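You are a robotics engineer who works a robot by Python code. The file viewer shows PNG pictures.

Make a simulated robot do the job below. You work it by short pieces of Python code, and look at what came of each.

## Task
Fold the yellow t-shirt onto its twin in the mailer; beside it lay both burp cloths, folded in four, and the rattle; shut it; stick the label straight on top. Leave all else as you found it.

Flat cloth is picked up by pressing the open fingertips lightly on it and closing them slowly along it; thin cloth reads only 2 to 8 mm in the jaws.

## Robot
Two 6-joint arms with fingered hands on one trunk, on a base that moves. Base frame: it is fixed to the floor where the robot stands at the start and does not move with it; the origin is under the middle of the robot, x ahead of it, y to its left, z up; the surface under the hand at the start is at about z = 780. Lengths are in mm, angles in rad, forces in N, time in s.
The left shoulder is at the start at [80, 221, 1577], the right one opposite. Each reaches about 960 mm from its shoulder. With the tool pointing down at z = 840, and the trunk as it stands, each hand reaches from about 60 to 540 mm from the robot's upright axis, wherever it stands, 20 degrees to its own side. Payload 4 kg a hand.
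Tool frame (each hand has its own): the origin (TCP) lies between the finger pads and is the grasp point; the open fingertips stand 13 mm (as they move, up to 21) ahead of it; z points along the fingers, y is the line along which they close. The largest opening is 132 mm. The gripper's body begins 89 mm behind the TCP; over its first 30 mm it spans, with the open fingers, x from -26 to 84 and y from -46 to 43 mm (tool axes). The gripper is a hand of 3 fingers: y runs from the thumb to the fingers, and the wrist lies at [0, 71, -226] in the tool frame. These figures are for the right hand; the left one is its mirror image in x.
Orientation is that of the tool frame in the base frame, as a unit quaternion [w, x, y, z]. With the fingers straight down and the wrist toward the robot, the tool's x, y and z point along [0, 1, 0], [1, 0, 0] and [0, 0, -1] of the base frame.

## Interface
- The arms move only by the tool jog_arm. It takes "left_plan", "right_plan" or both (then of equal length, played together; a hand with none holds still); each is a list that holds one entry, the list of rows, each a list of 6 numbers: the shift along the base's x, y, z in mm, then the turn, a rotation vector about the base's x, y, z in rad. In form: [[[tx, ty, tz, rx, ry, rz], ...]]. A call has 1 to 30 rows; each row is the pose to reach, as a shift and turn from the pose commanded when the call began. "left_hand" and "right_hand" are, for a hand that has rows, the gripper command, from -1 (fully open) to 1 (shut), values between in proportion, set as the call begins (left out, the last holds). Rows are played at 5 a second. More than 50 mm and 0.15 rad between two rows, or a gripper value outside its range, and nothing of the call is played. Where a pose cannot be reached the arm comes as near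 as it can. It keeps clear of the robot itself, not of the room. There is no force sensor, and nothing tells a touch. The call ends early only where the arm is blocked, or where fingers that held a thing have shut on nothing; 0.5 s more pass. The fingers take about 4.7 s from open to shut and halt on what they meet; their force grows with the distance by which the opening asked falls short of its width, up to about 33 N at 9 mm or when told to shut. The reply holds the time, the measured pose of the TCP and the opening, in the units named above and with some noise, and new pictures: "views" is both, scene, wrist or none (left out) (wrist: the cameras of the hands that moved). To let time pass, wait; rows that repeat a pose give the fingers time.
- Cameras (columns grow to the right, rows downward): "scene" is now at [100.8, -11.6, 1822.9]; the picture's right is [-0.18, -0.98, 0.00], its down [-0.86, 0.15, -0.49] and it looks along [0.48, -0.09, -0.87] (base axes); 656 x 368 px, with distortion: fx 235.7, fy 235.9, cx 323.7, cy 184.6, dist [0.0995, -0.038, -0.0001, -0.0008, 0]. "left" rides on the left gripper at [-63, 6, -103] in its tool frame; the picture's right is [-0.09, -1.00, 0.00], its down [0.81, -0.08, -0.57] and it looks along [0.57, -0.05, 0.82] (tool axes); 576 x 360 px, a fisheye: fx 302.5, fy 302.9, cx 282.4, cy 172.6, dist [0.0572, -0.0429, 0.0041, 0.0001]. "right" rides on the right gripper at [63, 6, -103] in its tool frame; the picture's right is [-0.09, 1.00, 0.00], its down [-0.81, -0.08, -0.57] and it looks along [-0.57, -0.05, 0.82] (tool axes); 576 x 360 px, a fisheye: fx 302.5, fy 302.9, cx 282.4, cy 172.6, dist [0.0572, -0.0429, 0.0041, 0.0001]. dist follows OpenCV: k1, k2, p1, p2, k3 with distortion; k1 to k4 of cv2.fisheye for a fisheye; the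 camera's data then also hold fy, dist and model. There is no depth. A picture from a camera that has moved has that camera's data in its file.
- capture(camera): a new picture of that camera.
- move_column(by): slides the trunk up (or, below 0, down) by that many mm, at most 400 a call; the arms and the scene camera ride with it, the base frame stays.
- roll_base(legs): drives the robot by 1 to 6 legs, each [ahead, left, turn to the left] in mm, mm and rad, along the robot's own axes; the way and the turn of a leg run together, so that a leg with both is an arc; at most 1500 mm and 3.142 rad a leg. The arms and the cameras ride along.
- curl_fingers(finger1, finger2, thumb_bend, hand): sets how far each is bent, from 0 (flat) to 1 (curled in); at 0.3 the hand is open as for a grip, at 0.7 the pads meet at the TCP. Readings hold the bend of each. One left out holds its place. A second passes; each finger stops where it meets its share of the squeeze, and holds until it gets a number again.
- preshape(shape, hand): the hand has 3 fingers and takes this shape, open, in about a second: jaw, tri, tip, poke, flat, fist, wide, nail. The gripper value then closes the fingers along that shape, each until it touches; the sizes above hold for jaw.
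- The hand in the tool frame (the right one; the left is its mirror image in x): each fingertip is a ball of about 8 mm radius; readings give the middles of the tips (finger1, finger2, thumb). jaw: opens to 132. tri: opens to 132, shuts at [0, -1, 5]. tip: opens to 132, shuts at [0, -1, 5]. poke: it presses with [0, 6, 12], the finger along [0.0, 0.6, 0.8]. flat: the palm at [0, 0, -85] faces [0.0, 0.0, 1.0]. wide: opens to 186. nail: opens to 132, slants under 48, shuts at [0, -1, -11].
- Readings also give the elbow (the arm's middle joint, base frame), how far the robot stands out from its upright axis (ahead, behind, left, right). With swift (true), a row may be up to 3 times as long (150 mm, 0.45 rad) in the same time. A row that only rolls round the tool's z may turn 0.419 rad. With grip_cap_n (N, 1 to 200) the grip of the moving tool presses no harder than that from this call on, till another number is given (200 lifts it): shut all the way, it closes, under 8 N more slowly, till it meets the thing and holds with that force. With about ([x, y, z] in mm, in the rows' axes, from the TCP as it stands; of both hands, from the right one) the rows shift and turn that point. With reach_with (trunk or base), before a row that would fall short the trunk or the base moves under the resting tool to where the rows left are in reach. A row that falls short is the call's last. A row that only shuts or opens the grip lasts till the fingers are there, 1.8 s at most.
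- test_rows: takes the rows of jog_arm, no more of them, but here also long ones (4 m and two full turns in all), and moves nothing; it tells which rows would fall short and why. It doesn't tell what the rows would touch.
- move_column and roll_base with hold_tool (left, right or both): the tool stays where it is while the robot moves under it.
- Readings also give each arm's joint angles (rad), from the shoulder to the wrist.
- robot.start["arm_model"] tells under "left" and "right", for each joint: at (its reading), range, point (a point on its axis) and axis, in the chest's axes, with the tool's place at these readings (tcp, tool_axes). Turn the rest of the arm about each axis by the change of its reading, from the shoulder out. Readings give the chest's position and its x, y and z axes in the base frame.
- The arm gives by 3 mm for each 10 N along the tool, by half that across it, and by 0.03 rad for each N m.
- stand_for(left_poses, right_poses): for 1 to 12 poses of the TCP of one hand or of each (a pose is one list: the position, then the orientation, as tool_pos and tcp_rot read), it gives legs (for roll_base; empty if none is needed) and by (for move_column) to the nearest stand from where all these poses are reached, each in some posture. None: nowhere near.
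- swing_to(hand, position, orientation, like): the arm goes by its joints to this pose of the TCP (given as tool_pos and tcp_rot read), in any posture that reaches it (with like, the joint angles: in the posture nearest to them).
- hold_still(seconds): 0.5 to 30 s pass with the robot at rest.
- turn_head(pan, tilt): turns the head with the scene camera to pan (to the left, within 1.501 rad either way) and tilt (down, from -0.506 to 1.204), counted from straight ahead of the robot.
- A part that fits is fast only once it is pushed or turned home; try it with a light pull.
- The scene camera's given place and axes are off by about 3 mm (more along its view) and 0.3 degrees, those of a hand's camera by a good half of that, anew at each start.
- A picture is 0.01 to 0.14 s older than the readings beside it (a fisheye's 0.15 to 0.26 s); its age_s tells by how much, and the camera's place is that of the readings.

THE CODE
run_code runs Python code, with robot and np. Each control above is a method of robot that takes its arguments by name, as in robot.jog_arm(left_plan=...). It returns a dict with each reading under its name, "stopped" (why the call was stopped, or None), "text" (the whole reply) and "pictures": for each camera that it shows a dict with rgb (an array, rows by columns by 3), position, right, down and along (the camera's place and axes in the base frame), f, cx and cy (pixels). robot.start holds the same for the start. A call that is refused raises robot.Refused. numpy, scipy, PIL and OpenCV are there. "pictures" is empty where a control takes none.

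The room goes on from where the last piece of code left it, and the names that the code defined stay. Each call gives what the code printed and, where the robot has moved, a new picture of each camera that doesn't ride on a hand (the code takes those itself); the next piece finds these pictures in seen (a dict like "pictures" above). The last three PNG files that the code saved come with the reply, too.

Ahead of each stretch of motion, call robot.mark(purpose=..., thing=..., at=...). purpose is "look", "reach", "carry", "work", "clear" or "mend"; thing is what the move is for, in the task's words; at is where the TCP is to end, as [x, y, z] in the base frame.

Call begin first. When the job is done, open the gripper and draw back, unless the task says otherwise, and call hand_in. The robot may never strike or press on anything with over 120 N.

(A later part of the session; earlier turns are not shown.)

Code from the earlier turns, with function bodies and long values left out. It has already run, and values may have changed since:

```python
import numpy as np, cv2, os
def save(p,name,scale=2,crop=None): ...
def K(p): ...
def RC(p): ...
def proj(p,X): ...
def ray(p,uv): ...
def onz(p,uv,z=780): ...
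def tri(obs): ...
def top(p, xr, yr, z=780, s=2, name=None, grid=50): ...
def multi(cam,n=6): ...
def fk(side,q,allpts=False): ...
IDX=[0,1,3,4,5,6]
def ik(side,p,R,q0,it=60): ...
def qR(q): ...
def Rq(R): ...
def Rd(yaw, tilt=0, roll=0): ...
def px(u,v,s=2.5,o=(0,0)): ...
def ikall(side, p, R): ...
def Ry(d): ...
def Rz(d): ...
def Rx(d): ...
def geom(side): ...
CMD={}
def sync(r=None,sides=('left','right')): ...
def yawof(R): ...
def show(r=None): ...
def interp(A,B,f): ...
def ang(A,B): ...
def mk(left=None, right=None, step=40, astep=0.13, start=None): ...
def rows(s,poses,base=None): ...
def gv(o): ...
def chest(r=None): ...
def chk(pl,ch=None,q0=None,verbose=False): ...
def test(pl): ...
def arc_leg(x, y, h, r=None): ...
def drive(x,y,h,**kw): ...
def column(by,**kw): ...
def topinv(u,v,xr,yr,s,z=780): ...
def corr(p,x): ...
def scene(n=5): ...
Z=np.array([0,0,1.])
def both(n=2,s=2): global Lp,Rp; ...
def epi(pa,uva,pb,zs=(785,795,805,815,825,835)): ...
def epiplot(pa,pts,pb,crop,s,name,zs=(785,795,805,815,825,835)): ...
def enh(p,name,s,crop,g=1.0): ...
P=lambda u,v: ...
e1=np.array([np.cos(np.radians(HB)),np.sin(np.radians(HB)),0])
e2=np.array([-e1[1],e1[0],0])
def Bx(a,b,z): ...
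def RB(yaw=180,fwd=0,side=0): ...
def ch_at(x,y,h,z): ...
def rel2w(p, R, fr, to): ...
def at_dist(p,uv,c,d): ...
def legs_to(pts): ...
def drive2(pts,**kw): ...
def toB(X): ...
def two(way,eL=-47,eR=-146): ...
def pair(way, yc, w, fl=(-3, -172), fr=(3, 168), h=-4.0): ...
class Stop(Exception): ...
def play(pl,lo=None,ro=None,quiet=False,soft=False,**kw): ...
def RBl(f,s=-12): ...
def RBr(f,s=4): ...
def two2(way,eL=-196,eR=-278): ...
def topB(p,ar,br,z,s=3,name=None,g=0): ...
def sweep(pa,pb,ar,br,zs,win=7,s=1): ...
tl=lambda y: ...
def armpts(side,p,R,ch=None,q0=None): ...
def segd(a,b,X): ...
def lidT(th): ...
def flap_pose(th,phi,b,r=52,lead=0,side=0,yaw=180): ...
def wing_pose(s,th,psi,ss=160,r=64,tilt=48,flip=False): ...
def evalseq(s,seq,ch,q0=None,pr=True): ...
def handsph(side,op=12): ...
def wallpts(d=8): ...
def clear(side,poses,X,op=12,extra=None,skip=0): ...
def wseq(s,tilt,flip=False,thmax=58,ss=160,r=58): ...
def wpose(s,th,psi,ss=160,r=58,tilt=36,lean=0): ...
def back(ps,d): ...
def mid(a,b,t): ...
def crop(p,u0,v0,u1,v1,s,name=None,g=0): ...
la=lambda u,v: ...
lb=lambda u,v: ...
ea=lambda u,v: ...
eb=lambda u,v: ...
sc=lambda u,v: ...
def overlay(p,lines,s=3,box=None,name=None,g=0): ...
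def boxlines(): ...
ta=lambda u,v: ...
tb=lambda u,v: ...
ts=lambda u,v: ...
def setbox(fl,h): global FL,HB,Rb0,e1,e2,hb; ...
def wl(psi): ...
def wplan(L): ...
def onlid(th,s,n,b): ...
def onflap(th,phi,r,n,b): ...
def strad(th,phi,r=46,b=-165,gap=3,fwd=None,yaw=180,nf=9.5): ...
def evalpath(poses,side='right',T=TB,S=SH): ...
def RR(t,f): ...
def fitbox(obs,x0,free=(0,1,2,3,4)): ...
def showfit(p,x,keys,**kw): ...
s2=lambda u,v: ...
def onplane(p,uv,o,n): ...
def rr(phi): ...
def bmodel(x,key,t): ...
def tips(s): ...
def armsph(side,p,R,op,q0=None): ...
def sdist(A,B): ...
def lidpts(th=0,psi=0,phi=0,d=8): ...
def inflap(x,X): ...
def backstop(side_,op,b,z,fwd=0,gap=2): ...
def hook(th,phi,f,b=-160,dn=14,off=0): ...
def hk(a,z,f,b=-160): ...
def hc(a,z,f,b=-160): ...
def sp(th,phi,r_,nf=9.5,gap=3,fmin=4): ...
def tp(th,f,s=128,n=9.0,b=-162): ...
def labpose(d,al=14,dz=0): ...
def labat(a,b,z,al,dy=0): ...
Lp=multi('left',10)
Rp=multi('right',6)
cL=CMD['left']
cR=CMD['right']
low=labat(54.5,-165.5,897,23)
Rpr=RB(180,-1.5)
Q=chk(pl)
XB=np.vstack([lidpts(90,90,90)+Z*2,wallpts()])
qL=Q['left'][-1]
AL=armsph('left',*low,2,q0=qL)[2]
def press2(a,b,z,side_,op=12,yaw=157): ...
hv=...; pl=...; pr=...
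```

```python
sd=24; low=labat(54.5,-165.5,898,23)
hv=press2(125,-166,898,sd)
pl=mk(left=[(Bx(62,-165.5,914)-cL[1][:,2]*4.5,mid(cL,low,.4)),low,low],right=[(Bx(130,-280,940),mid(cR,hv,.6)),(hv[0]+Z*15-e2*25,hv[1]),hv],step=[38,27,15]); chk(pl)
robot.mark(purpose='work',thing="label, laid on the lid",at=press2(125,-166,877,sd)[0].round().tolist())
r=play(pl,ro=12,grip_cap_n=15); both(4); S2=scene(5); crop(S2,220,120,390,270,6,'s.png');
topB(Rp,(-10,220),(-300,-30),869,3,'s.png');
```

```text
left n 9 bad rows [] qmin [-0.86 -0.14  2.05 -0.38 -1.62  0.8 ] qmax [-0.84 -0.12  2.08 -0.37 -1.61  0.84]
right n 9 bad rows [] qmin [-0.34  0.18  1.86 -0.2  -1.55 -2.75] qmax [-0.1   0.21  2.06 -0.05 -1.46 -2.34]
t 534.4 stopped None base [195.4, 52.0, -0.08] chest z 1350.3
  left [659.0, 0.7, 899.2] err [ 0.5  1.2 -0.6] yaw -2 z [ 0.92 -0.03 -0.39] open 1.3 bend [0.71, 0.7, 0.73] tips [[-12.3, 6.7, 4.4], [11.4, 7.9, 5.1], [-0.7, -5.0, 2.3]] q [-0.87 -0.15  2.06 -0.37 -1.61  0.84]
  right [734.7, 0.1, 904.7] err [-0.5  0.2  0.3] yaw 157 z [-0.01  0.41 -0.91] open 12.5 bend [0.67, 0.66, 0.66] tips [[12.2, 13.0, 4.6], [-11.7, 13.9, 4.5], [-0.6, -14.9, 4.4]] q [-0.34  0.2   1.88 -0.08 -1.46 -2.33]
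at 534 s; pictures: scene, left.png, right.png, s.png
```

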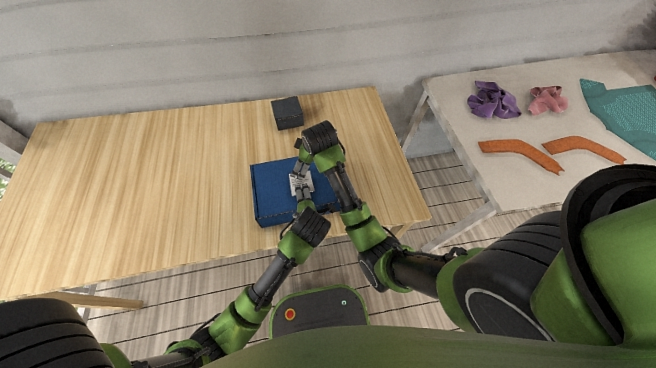

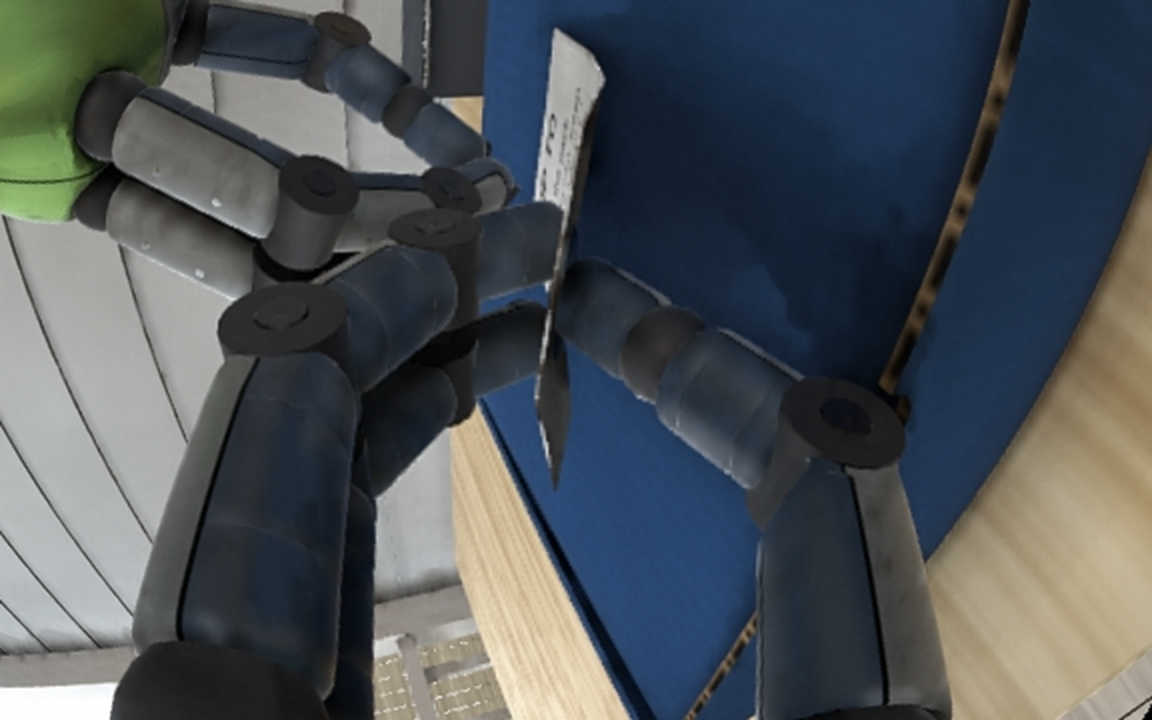

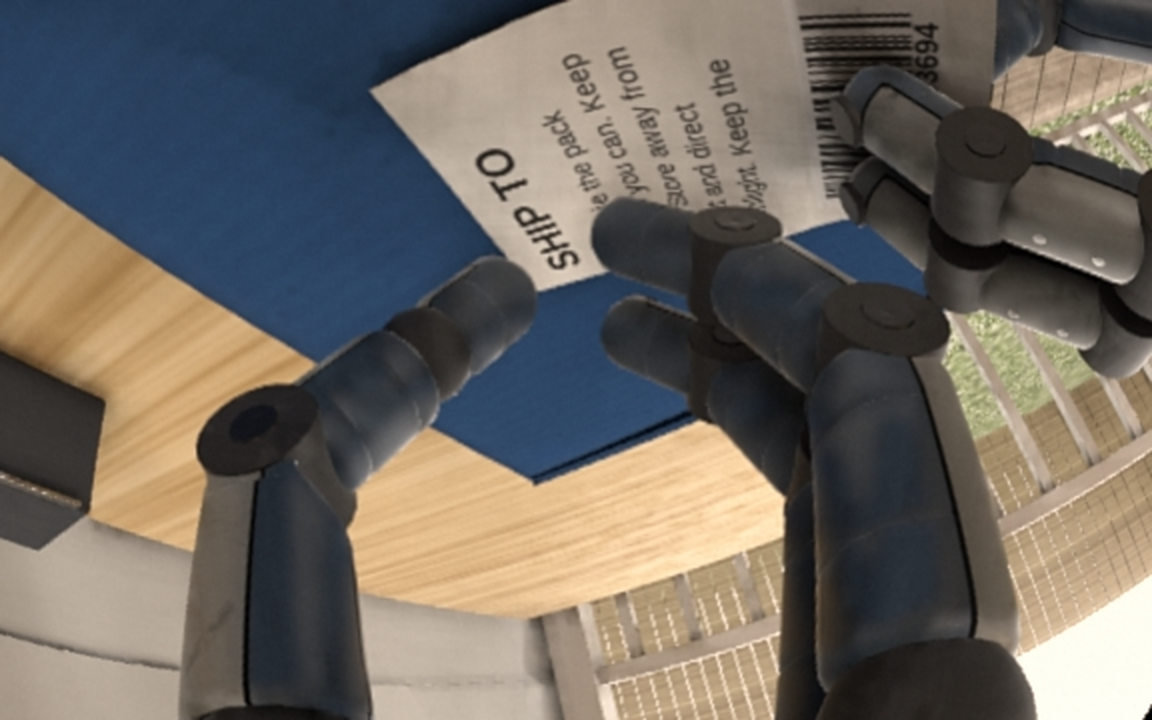

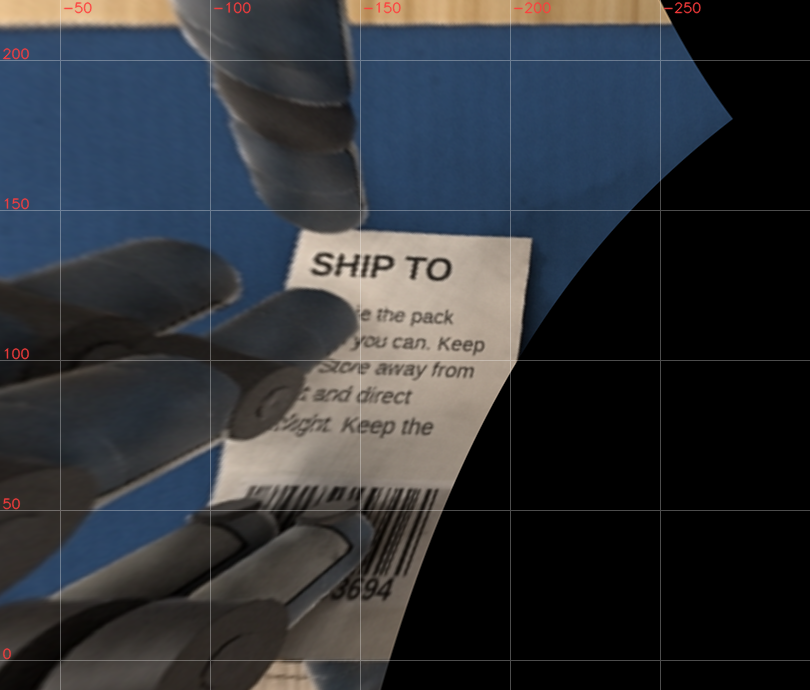

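```python
X,res=tri([(Lp,P(555,29)),(Rp,P(371,91))]); print(toB(X).round(1),res)
a=[toB(onz(Rp,P(*uv),869))[0] for uv in [(371,91),(440,178),(500,252)]]; print(np.round(a,1))
h=[toB(onz(Rp,P(*uv),869))[0] for uv in [(5,159),(160,262),(310,357),(440,431),(532,484)]]; print(np.round(h,1))
print(np.degrees(np.arctan2(-(a[2][0]-a[0][0]),a[2][1]-a[0][1])),np.degrees(np.arctan2(-(h[-1][0]-h[0][0]),h[-1][1]-h[0][1])))
for uv in [(420,233),(470,206)]: pass
crop(S2,270,160,335,215,14,'s.png');
```

```text
[[ 140.6 -207.4  868.4]] [0.8 0.8]
[[ 140.6 -206.8  869. ]
 [ 142.3 -180.   869. ]
 [ 143.8 -150.8  869. ]]
[[ 212.1 -252.3  869. ]
 [ 210.6 -205.1  869. ]
 [ 211.2 -150.2  869. ]
 [ 211.2  -82.9  869. ]
 [ 213.6   -4.4  869. ]]
-3.2704879231835826 -0.3466826156579561
at 534 s; pictures: s.png
```

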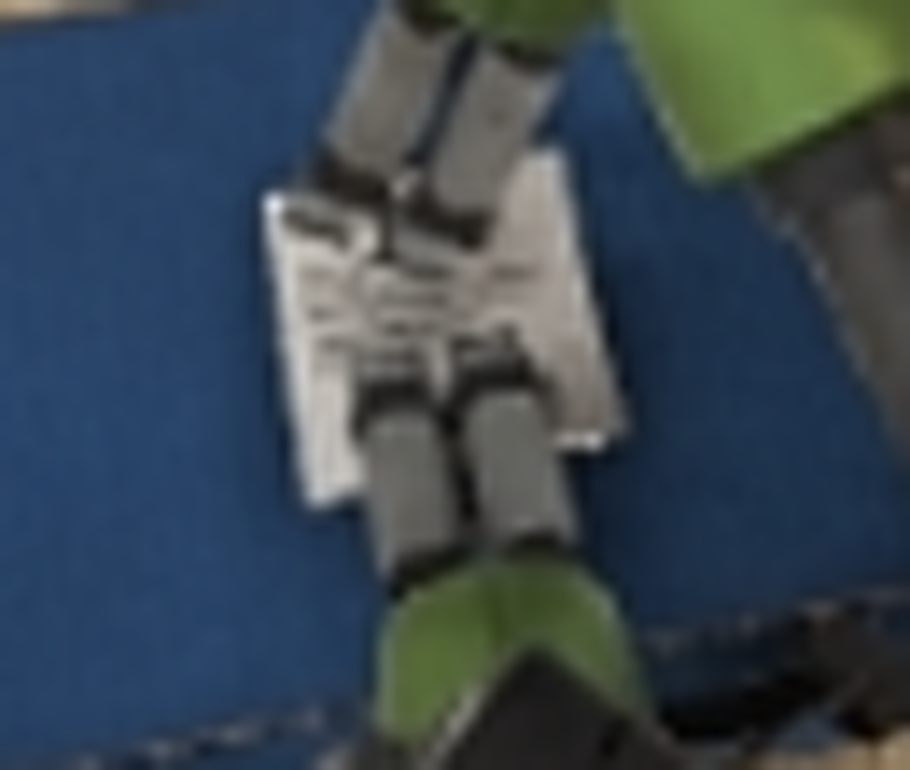

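```python
low=labat(56,-166,898,23,dy=2.5)
r=play(mk(left=[low],step=1,astep=0.022)); both(4)
a=[toB(onz(Rp,P(*uv),869))[0] for uv in [(371,91)]]
topB(Rp,(60,220),(-260,-90),869,5,'s.png');
```

```text
t 535.9 stopped None base [195.4, 52.0, -0.08] chest z 1350.3
  left [660.5, -0.7, 899.0] err [ 0.5  0.5 -0.8] yaw 1 z [ 0.92  0.01 -0.39] open 1.3 bend [0.71, 0.7, 0.73] tips [[-12.3, 6.7, 4.4], [11.4, 7.9, 5.1], [-0.7, -5.0, 2.3]] q [-0.88 -0.13  2.04 -0.38 -1.63  0.89]
  right [734.5, 0.2, 904.8] err [-0.7  0.3  0.4] yaw 157 z [-0.01  0.41 -0.91] open 12.5 bend [0.67, 0.66, 0.66] tips [[12.2, 13.0, 4.6], [-11.7, 13.9, 4.5], [-0.6, -14.9, 4.4]] q [-0.34  0.2   1.88 -0.08 -1.46 -2.33]
at 536 s; pictures: scene, left.png, right.png, s.png
```

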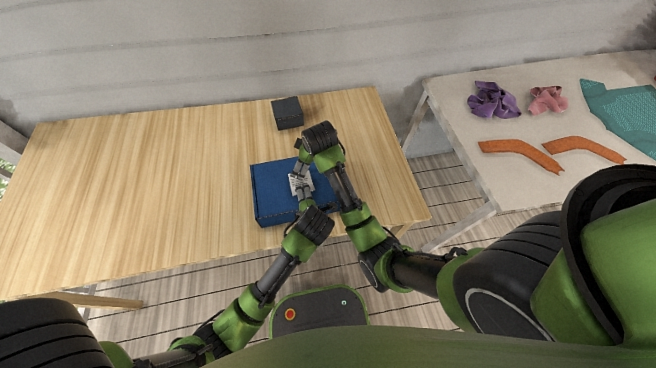

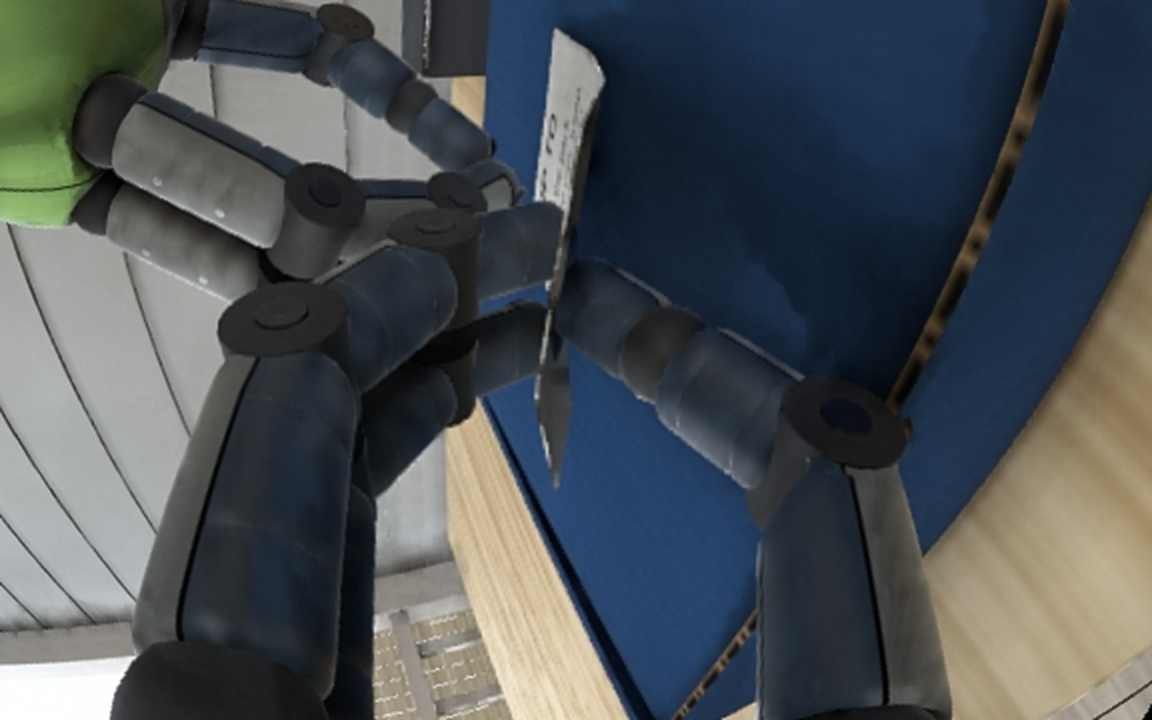

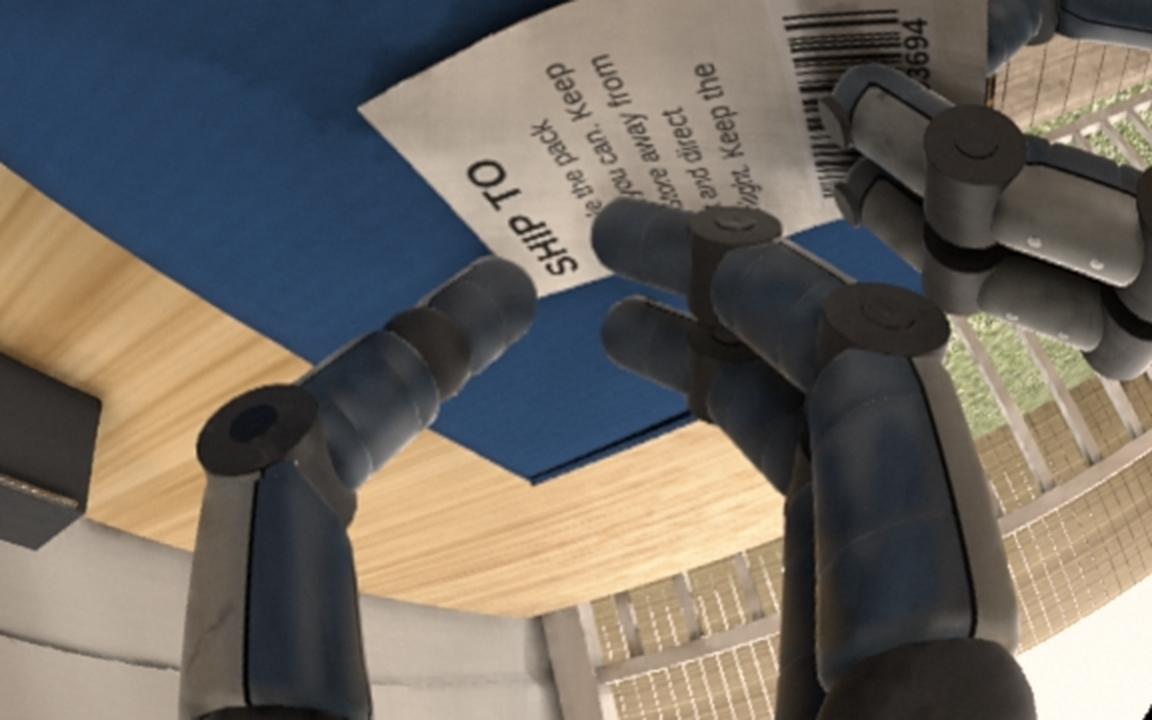

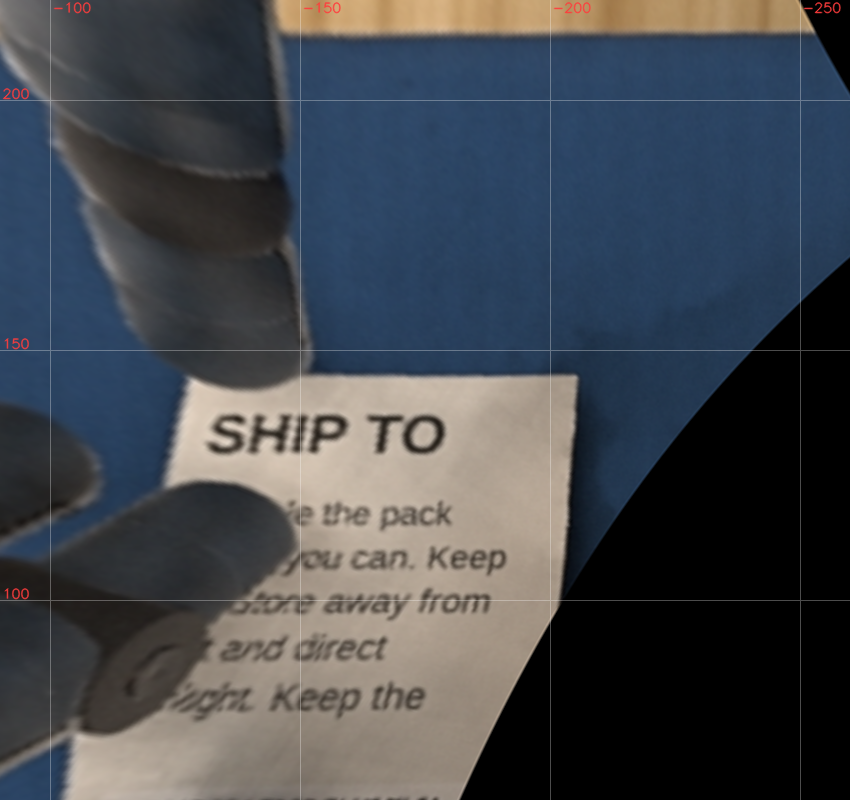

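```python
seq=[press2(123.5,-166.5,z,sd) for z in (892,886,881,878,876,875,875)]
r=play({'right':seq}); both(3); print(toB(tips('right')).round(1))
topB(Rp,(60,220),(-260,-90),869,5,'s.png');
```

```text
t 537.8 stopped None base [195.4, 52.0, -0.08] chest z 1350.4
  left [660.9, -0.9, 898.5] err [ 0.9  0.3 -1.3] yaw 1 z [ 0.92  0.01 -0.39] open 1.3 bend [0.71, 0.7, 0.73] tips [[-12.3, 6.7, 4.4], [11.6, 7.5, 4.1], [-0.7, -5.0, 2.3]] q [-0.88 -0.13  2.04 -0.38 -1.62  0.89]
  right [734.4, -0.7, 885.8] err [ 0.7 -0.2  4.4] yaw 157 z [-0.    0.41 -0.91] open 12.3 bend [0.67, 0.66, 0.67] tips [[12.2, 13.0, 4.6], [-11.7, 13.9, 4.5], [0.1, -13.0, 3.5]] q [-0.34  0.18  1.85 -0.09 -1.4  -2.33]
[[ 109.5 -167.1  879.3]
 [ 117.9 -146.7  888.4]
 [ 138.1 -166.4  880.3]]
at 538 s; pictures: scene, left.png, right.png, s.png
```

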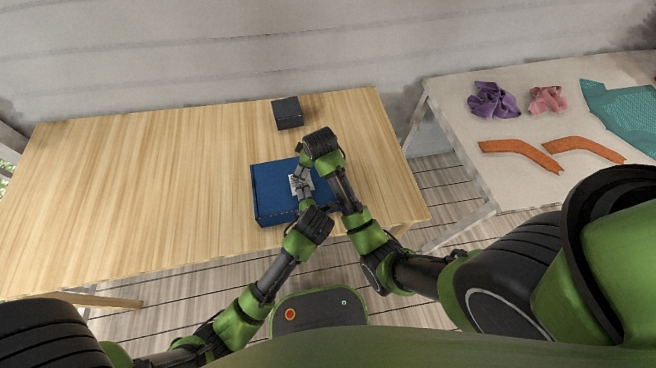

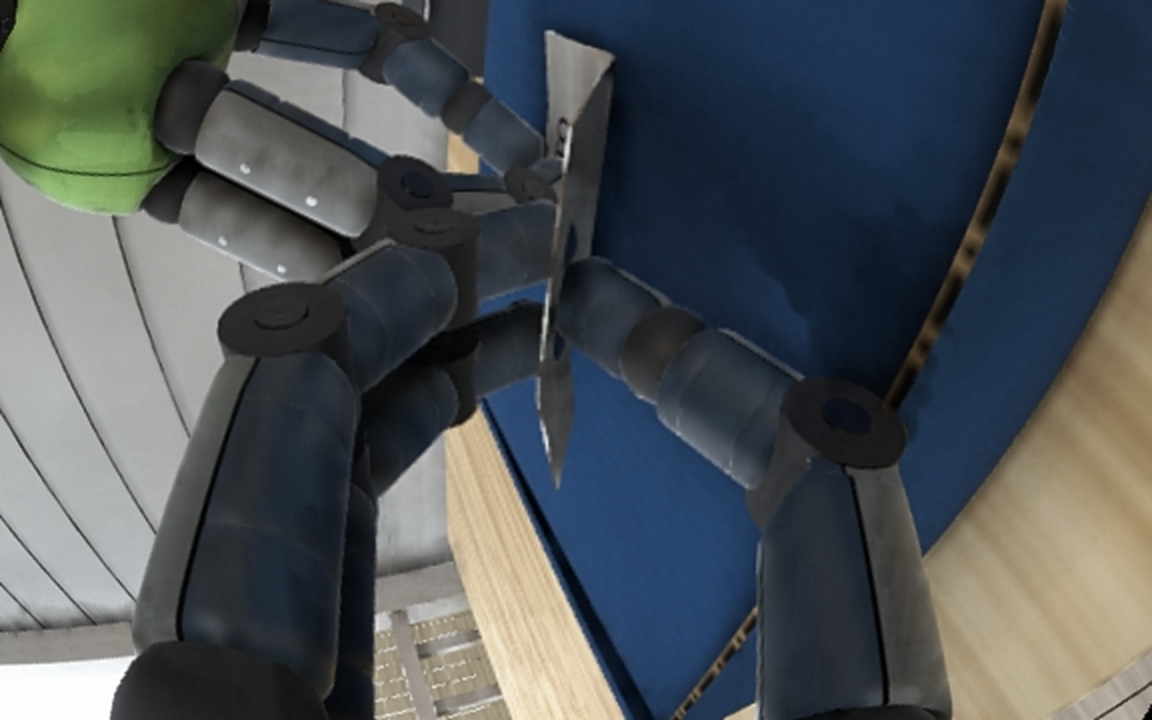

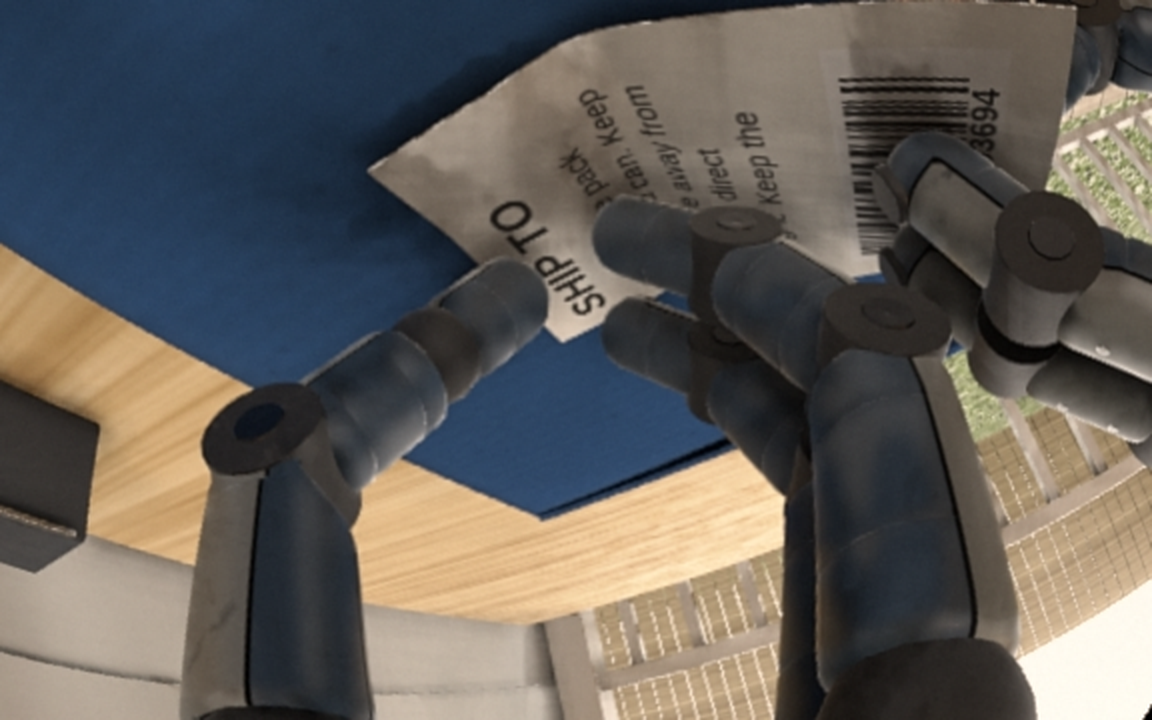

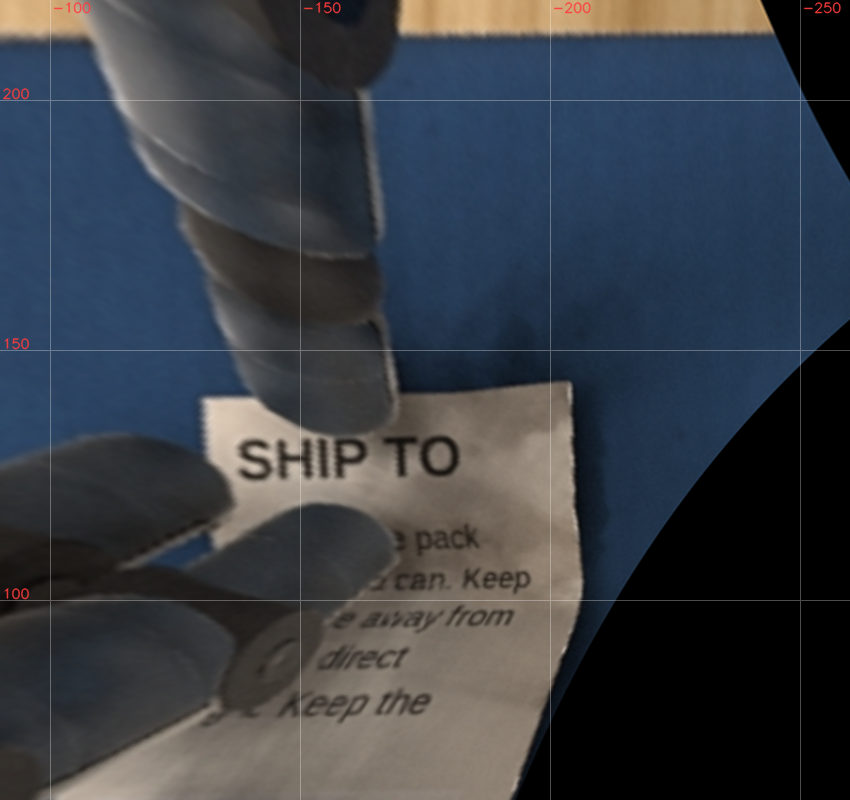

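```python
p,R=CMD['left']
robot.mark(purpose='clear',thing="label",at=(p-e1*60+Z*14).round().tolist())
r=play({'left':[(p,R),(p+Z*1,R),(p+Z*3,R),(p+Z*4-e1*6,R),(p+Z*4.5-e1*15,R),(p+Z*5-e1*27,R),(p+Z*8-e1*42,R),(p+Z*14-e1*60,R)]},lo=15,soft=True); both(3); print(toB(tips('right')).round(1))
topB(Rp,(0,220),(-260,-90),869,4,'s.png');
```

```text
t 540.9 stopped None base [195.3, 52.0, -0.08] chest z 1350.4
  left [600.1, 1.9, 913.5] err [ 0.1  1.2 -0.3] yaw 1 z [ 0.92  0.01 -0.39] open 15.4 bend [0.66, 0.66, 0.65] tips [[-12.6, 15.1, 4.4], [11.3, 14.4, 5.1], [-0.5, -16.6, 4.0]] q [-1.04 -0.2   2.15 -0.43 -1.72  1.01]
  right [733.7, -0.3, 886.9] err [0.  0.2 5.5] yaw 157 z [-0.    0.41 -0.91] open 12.3 bend [0.67, 0.66, 0.66] tips [[12.1, 14.3, 5.0], [-11.7, 13.9, 4.5], [-0.2, -16.8, 4.3]] q [-0.34  0.18  1.85 -0.09 -1.4  -2.33]
[[ 107.6 -166.   880.3]
 [ 117.2 -146.3  889.5]
 [ 141.  -166.8  880.2]]
at 541 s; pictures: scene, left.png, right.png, s.png
```

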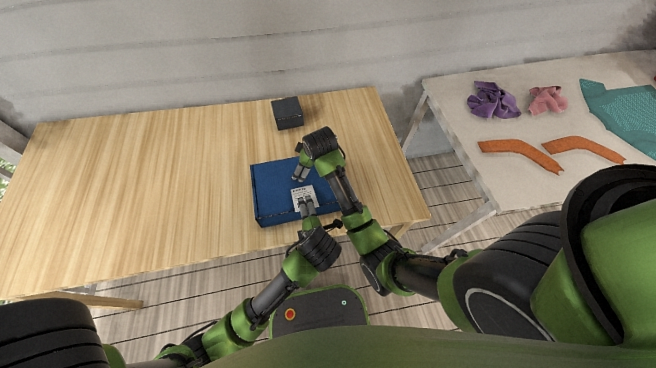

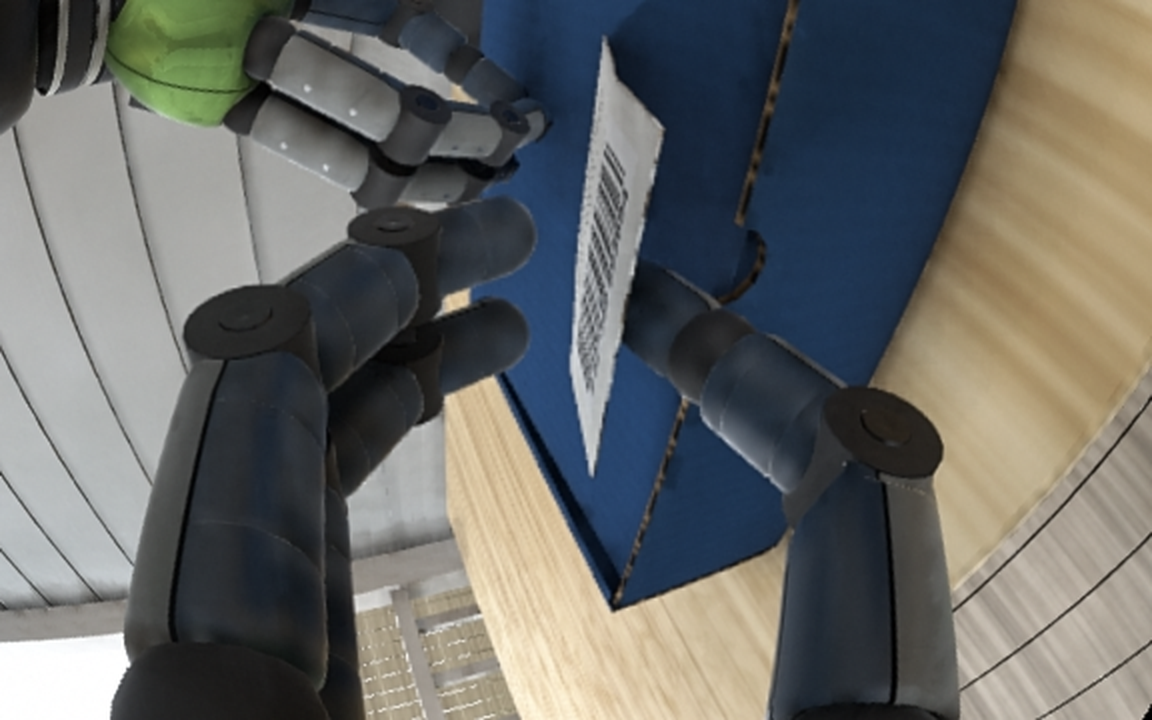

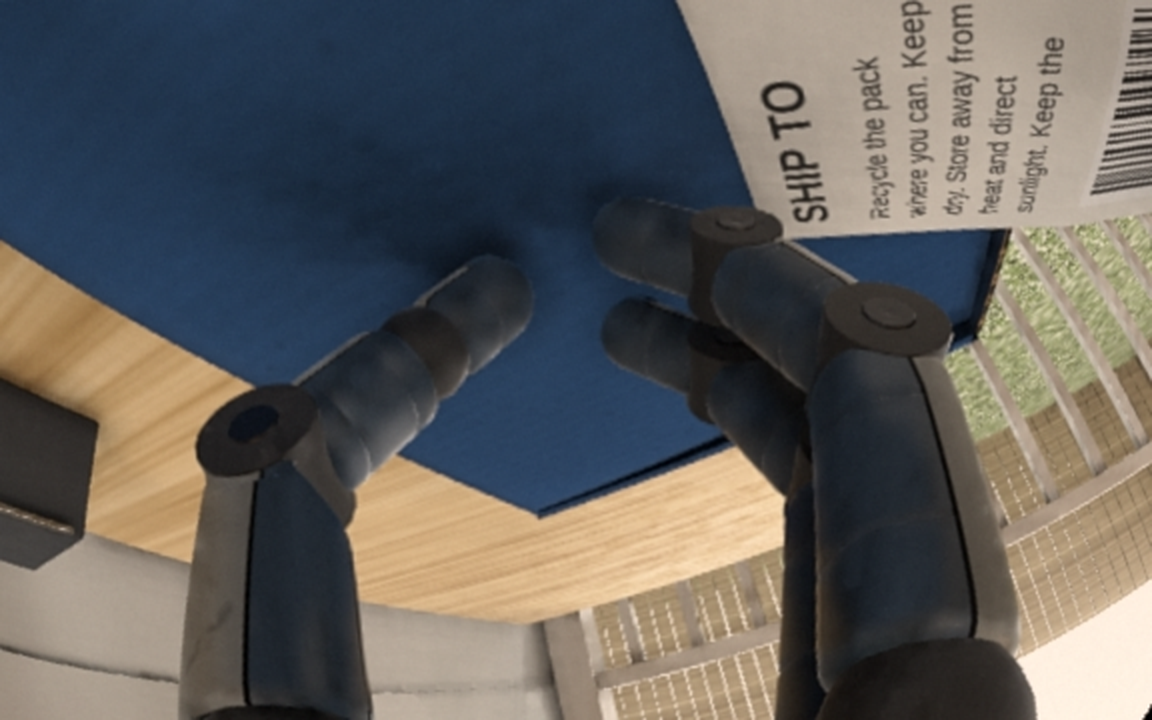

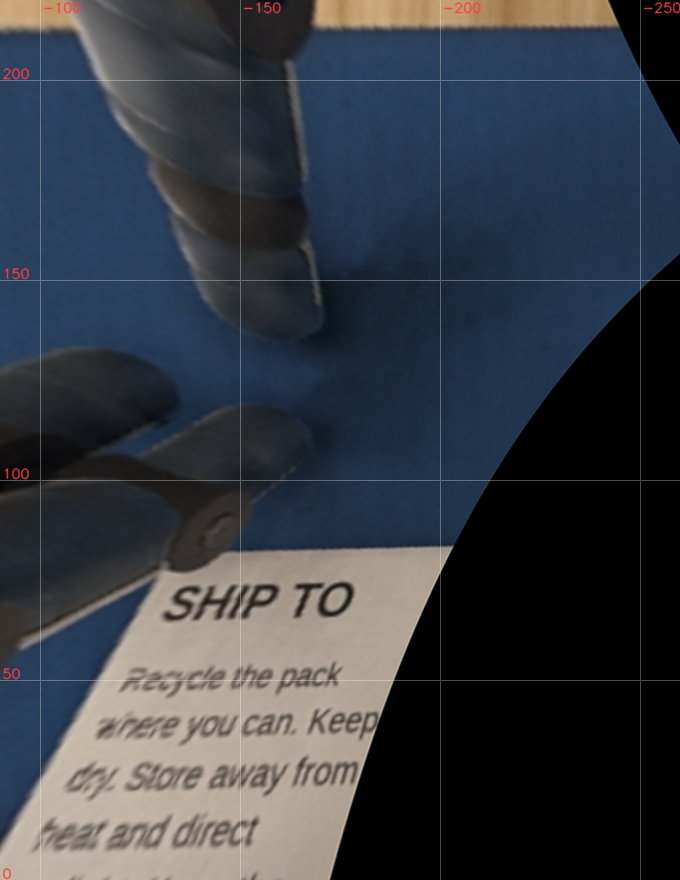

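```python
robot.mark(purpose='mend',thing="label",at=Bx(68,-166,892).round().tolist())
cL=CMD['left']; sd=30
r=play({'left':[cL]*2,'right':[press2(126,-168,886,25),press2(130,-170,898,26)]},lo=0,grip_cap_n=5)
low=labat(69,-166,893,31,dy=2.0)
hv=press2(138,-172,903,sd)
pl=mk(left=[labat(12,-166,920,24,dy=2.2),labat(50,-166,916,24,dy=2.1),labat(67,-166,903,26,dy=2.0),low],right=[press2(136,-176,906,28),hv,hv,hv],step=[10,15,10,5]); chk(pl)
print([c[:2] for c in clear('left',[low],XB,2)],[c[:2] for c in clear('left',[low],XB,14)])
t=robot.test_rows(left_plan=[rows('left',pl['left']+[low]*4)],right_plan=[rows('right',pl['right']+[press2(137,-141,877,sd),press2(137,-191,877,sd),press2(122,-166,877,sd),press2(122,-141,877,sd)])]); print(t['text'][:400])
```

```text
t 542.0 stopped None base [195.4, 52.0, -0.08] chest z 1350.3
  left [600.7, 1.7, 913.6] err [ 0.7  1.  -0.2] yaw 1 z [ 0.92  0.01 -0.39] open 8.6 bend [0.71, 0.71, 0.65] tips [[-11.7, 5.9, 3.8], [12.1, 6.1, 3.6], [-0.2, -14.0, 3.0]] q [-1.04 -0.2   2.15 -0.43 -1.72  1.02]
  right [739.5, -4.3, 905.2] err [-0.5  0.2  0.7] yaw 158 z [-0.01  0.44 -0.9 ] open 12.3 bend [0.67, 0.66, 0.66] tips [[12.1, 14.3, 5.0], [-11.7, 13.9, 4.5], [-0.2, -16.8, 4.3]] q [-0.31  0.2   1.87 -0.04 -1.45 -2.34]
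left n 10 bad rows [] qmin [-1.01 -0.18  2.02 -0.41 -1.75  0.8 ] qmax [-0.78 -0.05  2.15 -0.25 -1.68  0.98]
right n 10 bad rows [] qmin [-0.29  0.22  1.84 -0.01 -1.45 -2.36] qmax [-0.27  0.22  1.85  0.05 -1.42 -2.35]
[(4, 16)] [(-1, 16)]
every row is in reach
left fingertips at the last pose, as now bent (base frame): [[679.0, -13.0, 897.0], [679.0, 11.0, 896.0], [669.0, -1.0, 883.0]]
right fingertips at the last pose, as now bent (base frame): [[715.0, 22.0, 877.0], [725.0, 41.0, 888.0], [747.0, 21.0, 877.0]]
at 542 s; pictures: scene
```

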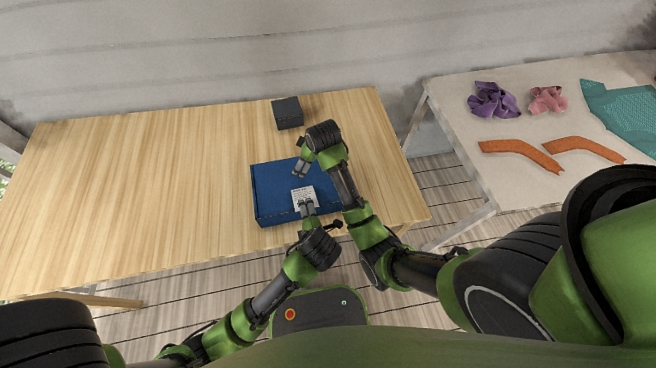

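```python
both(3); r=robot.capture(camera='left'); print({k:r[k] for k in ('time','left_opening','left_bend','left_fingertips') if k in r})
```

```text
{}
at 542 s; pictures: left.png, right.png
```

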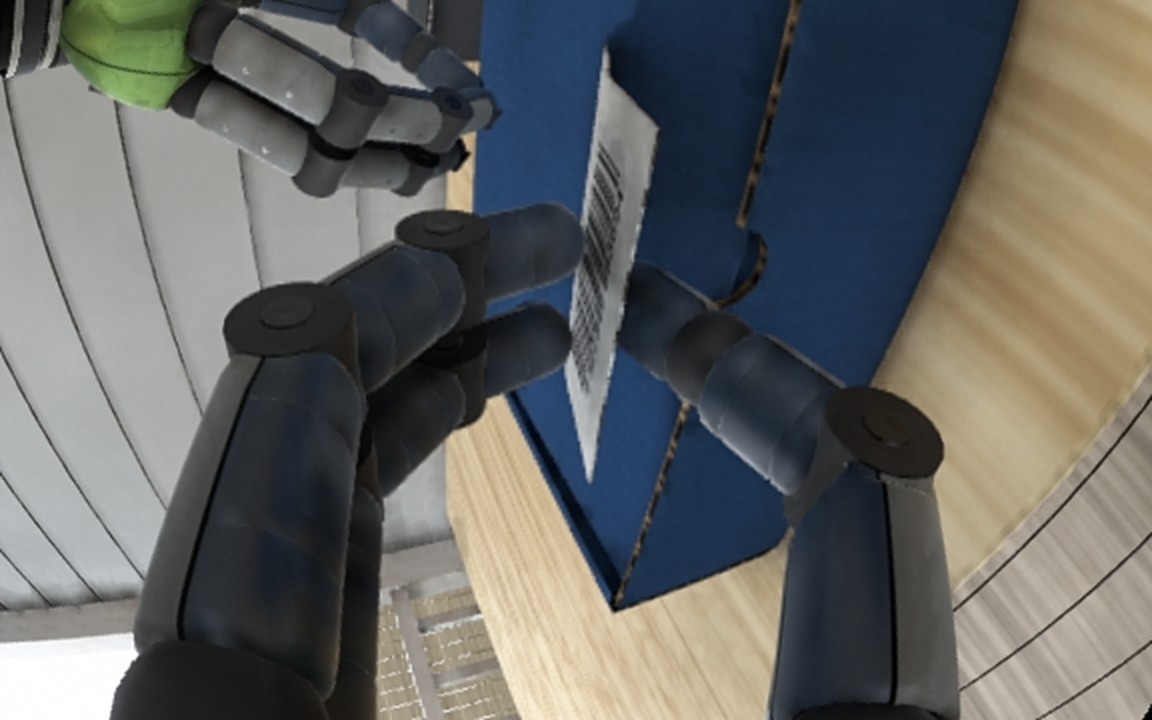

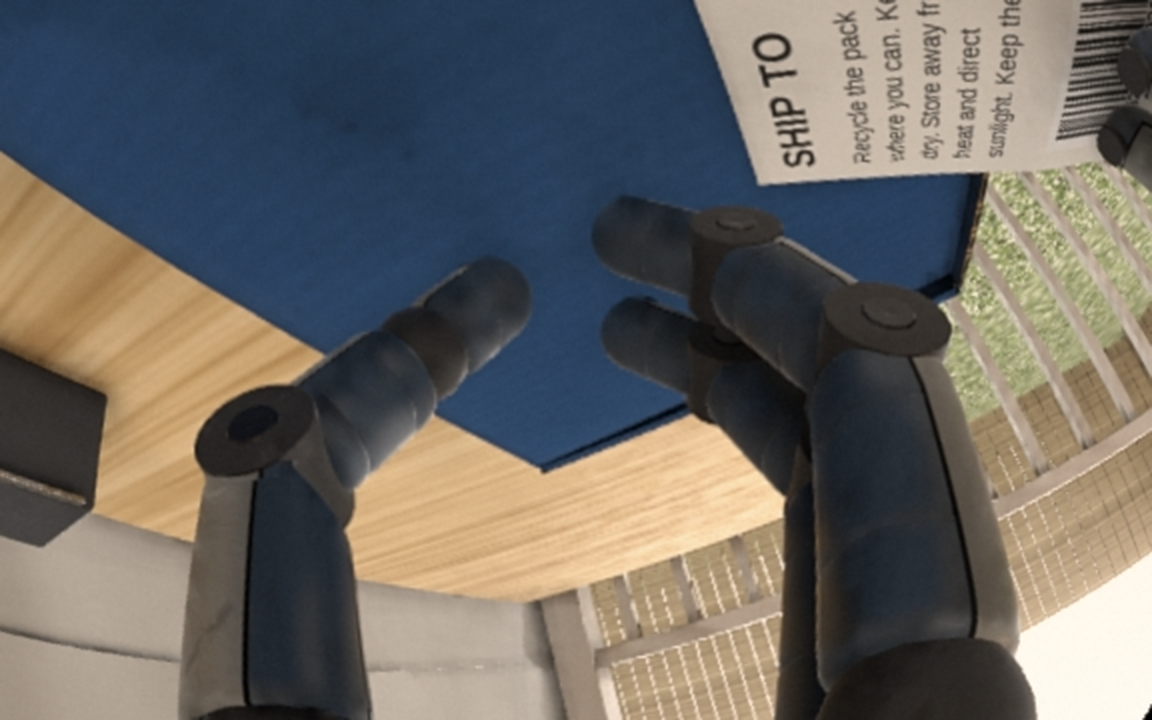

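```python
low=labat(72,-166,896.5,31,dy=1.8)
hv=press2(140,-172,903,sd)
pl=mk(left=[labat(12,-166,914,23.5,dy=2.2),labat(48,-166,910,24.5,dy=2.1),labat(66,-166,902,27.5,dy=1.9),low],right=[press2(138,-176,908,28),hv,hv,hv],step=[8,12,9,4]); chk(pl)
r=play(pl); both(4); topB(Rp,(0,220),(-260,-90),869,4,'s.png');
```

```text
left n 13 bad rows [] qmin [-1.02 -0.19  2.02 -0.42 -1.75  0.78] qmax [-0.78 -0.04  2.14 -0.25 -1.69  0.99]
right n 13 bad rows [] qmin [-0.3   0.22  1.83 -0.02 -1.45 -2.36] qmax [-0.26  0.23  1.85  0.05 -1.42 -2.35]
t 545.4 stopped None base [195.4, 52.0, -0.08] chest z 1350.3
  left [676.5, -0.5, 897.6] err [ 0.3  1.2 -1.2] yaw -0 z [ 0.85 -0.   -0.52] open 2.6 bend [0.72, 0.72, 0.67] tips [[-11.9, 3.7, 4.4], [12.1, 2.9, 4.2], [0.0, -11.3, 2.5]] q [-0.78 -0.05  2.03 -0.25 -1.76  0.79]
  right [749.3, -7.3, 909.5] err [-0.7 -0.  -0.2] yaw 158 z [-0.    0.5  -0.87] open 12.1 bend [0.67, 0.66, 0.66] tips [[12.1, 14.3, 5.0], [-11.7, 13.9, 4.5], [0.0, -15.4, 3.7]] q [-0.27  0.21  1.85  0.04 -1.42 -2.35]
at 545 s; pictures: scene, left.png, right.png, s.png
```

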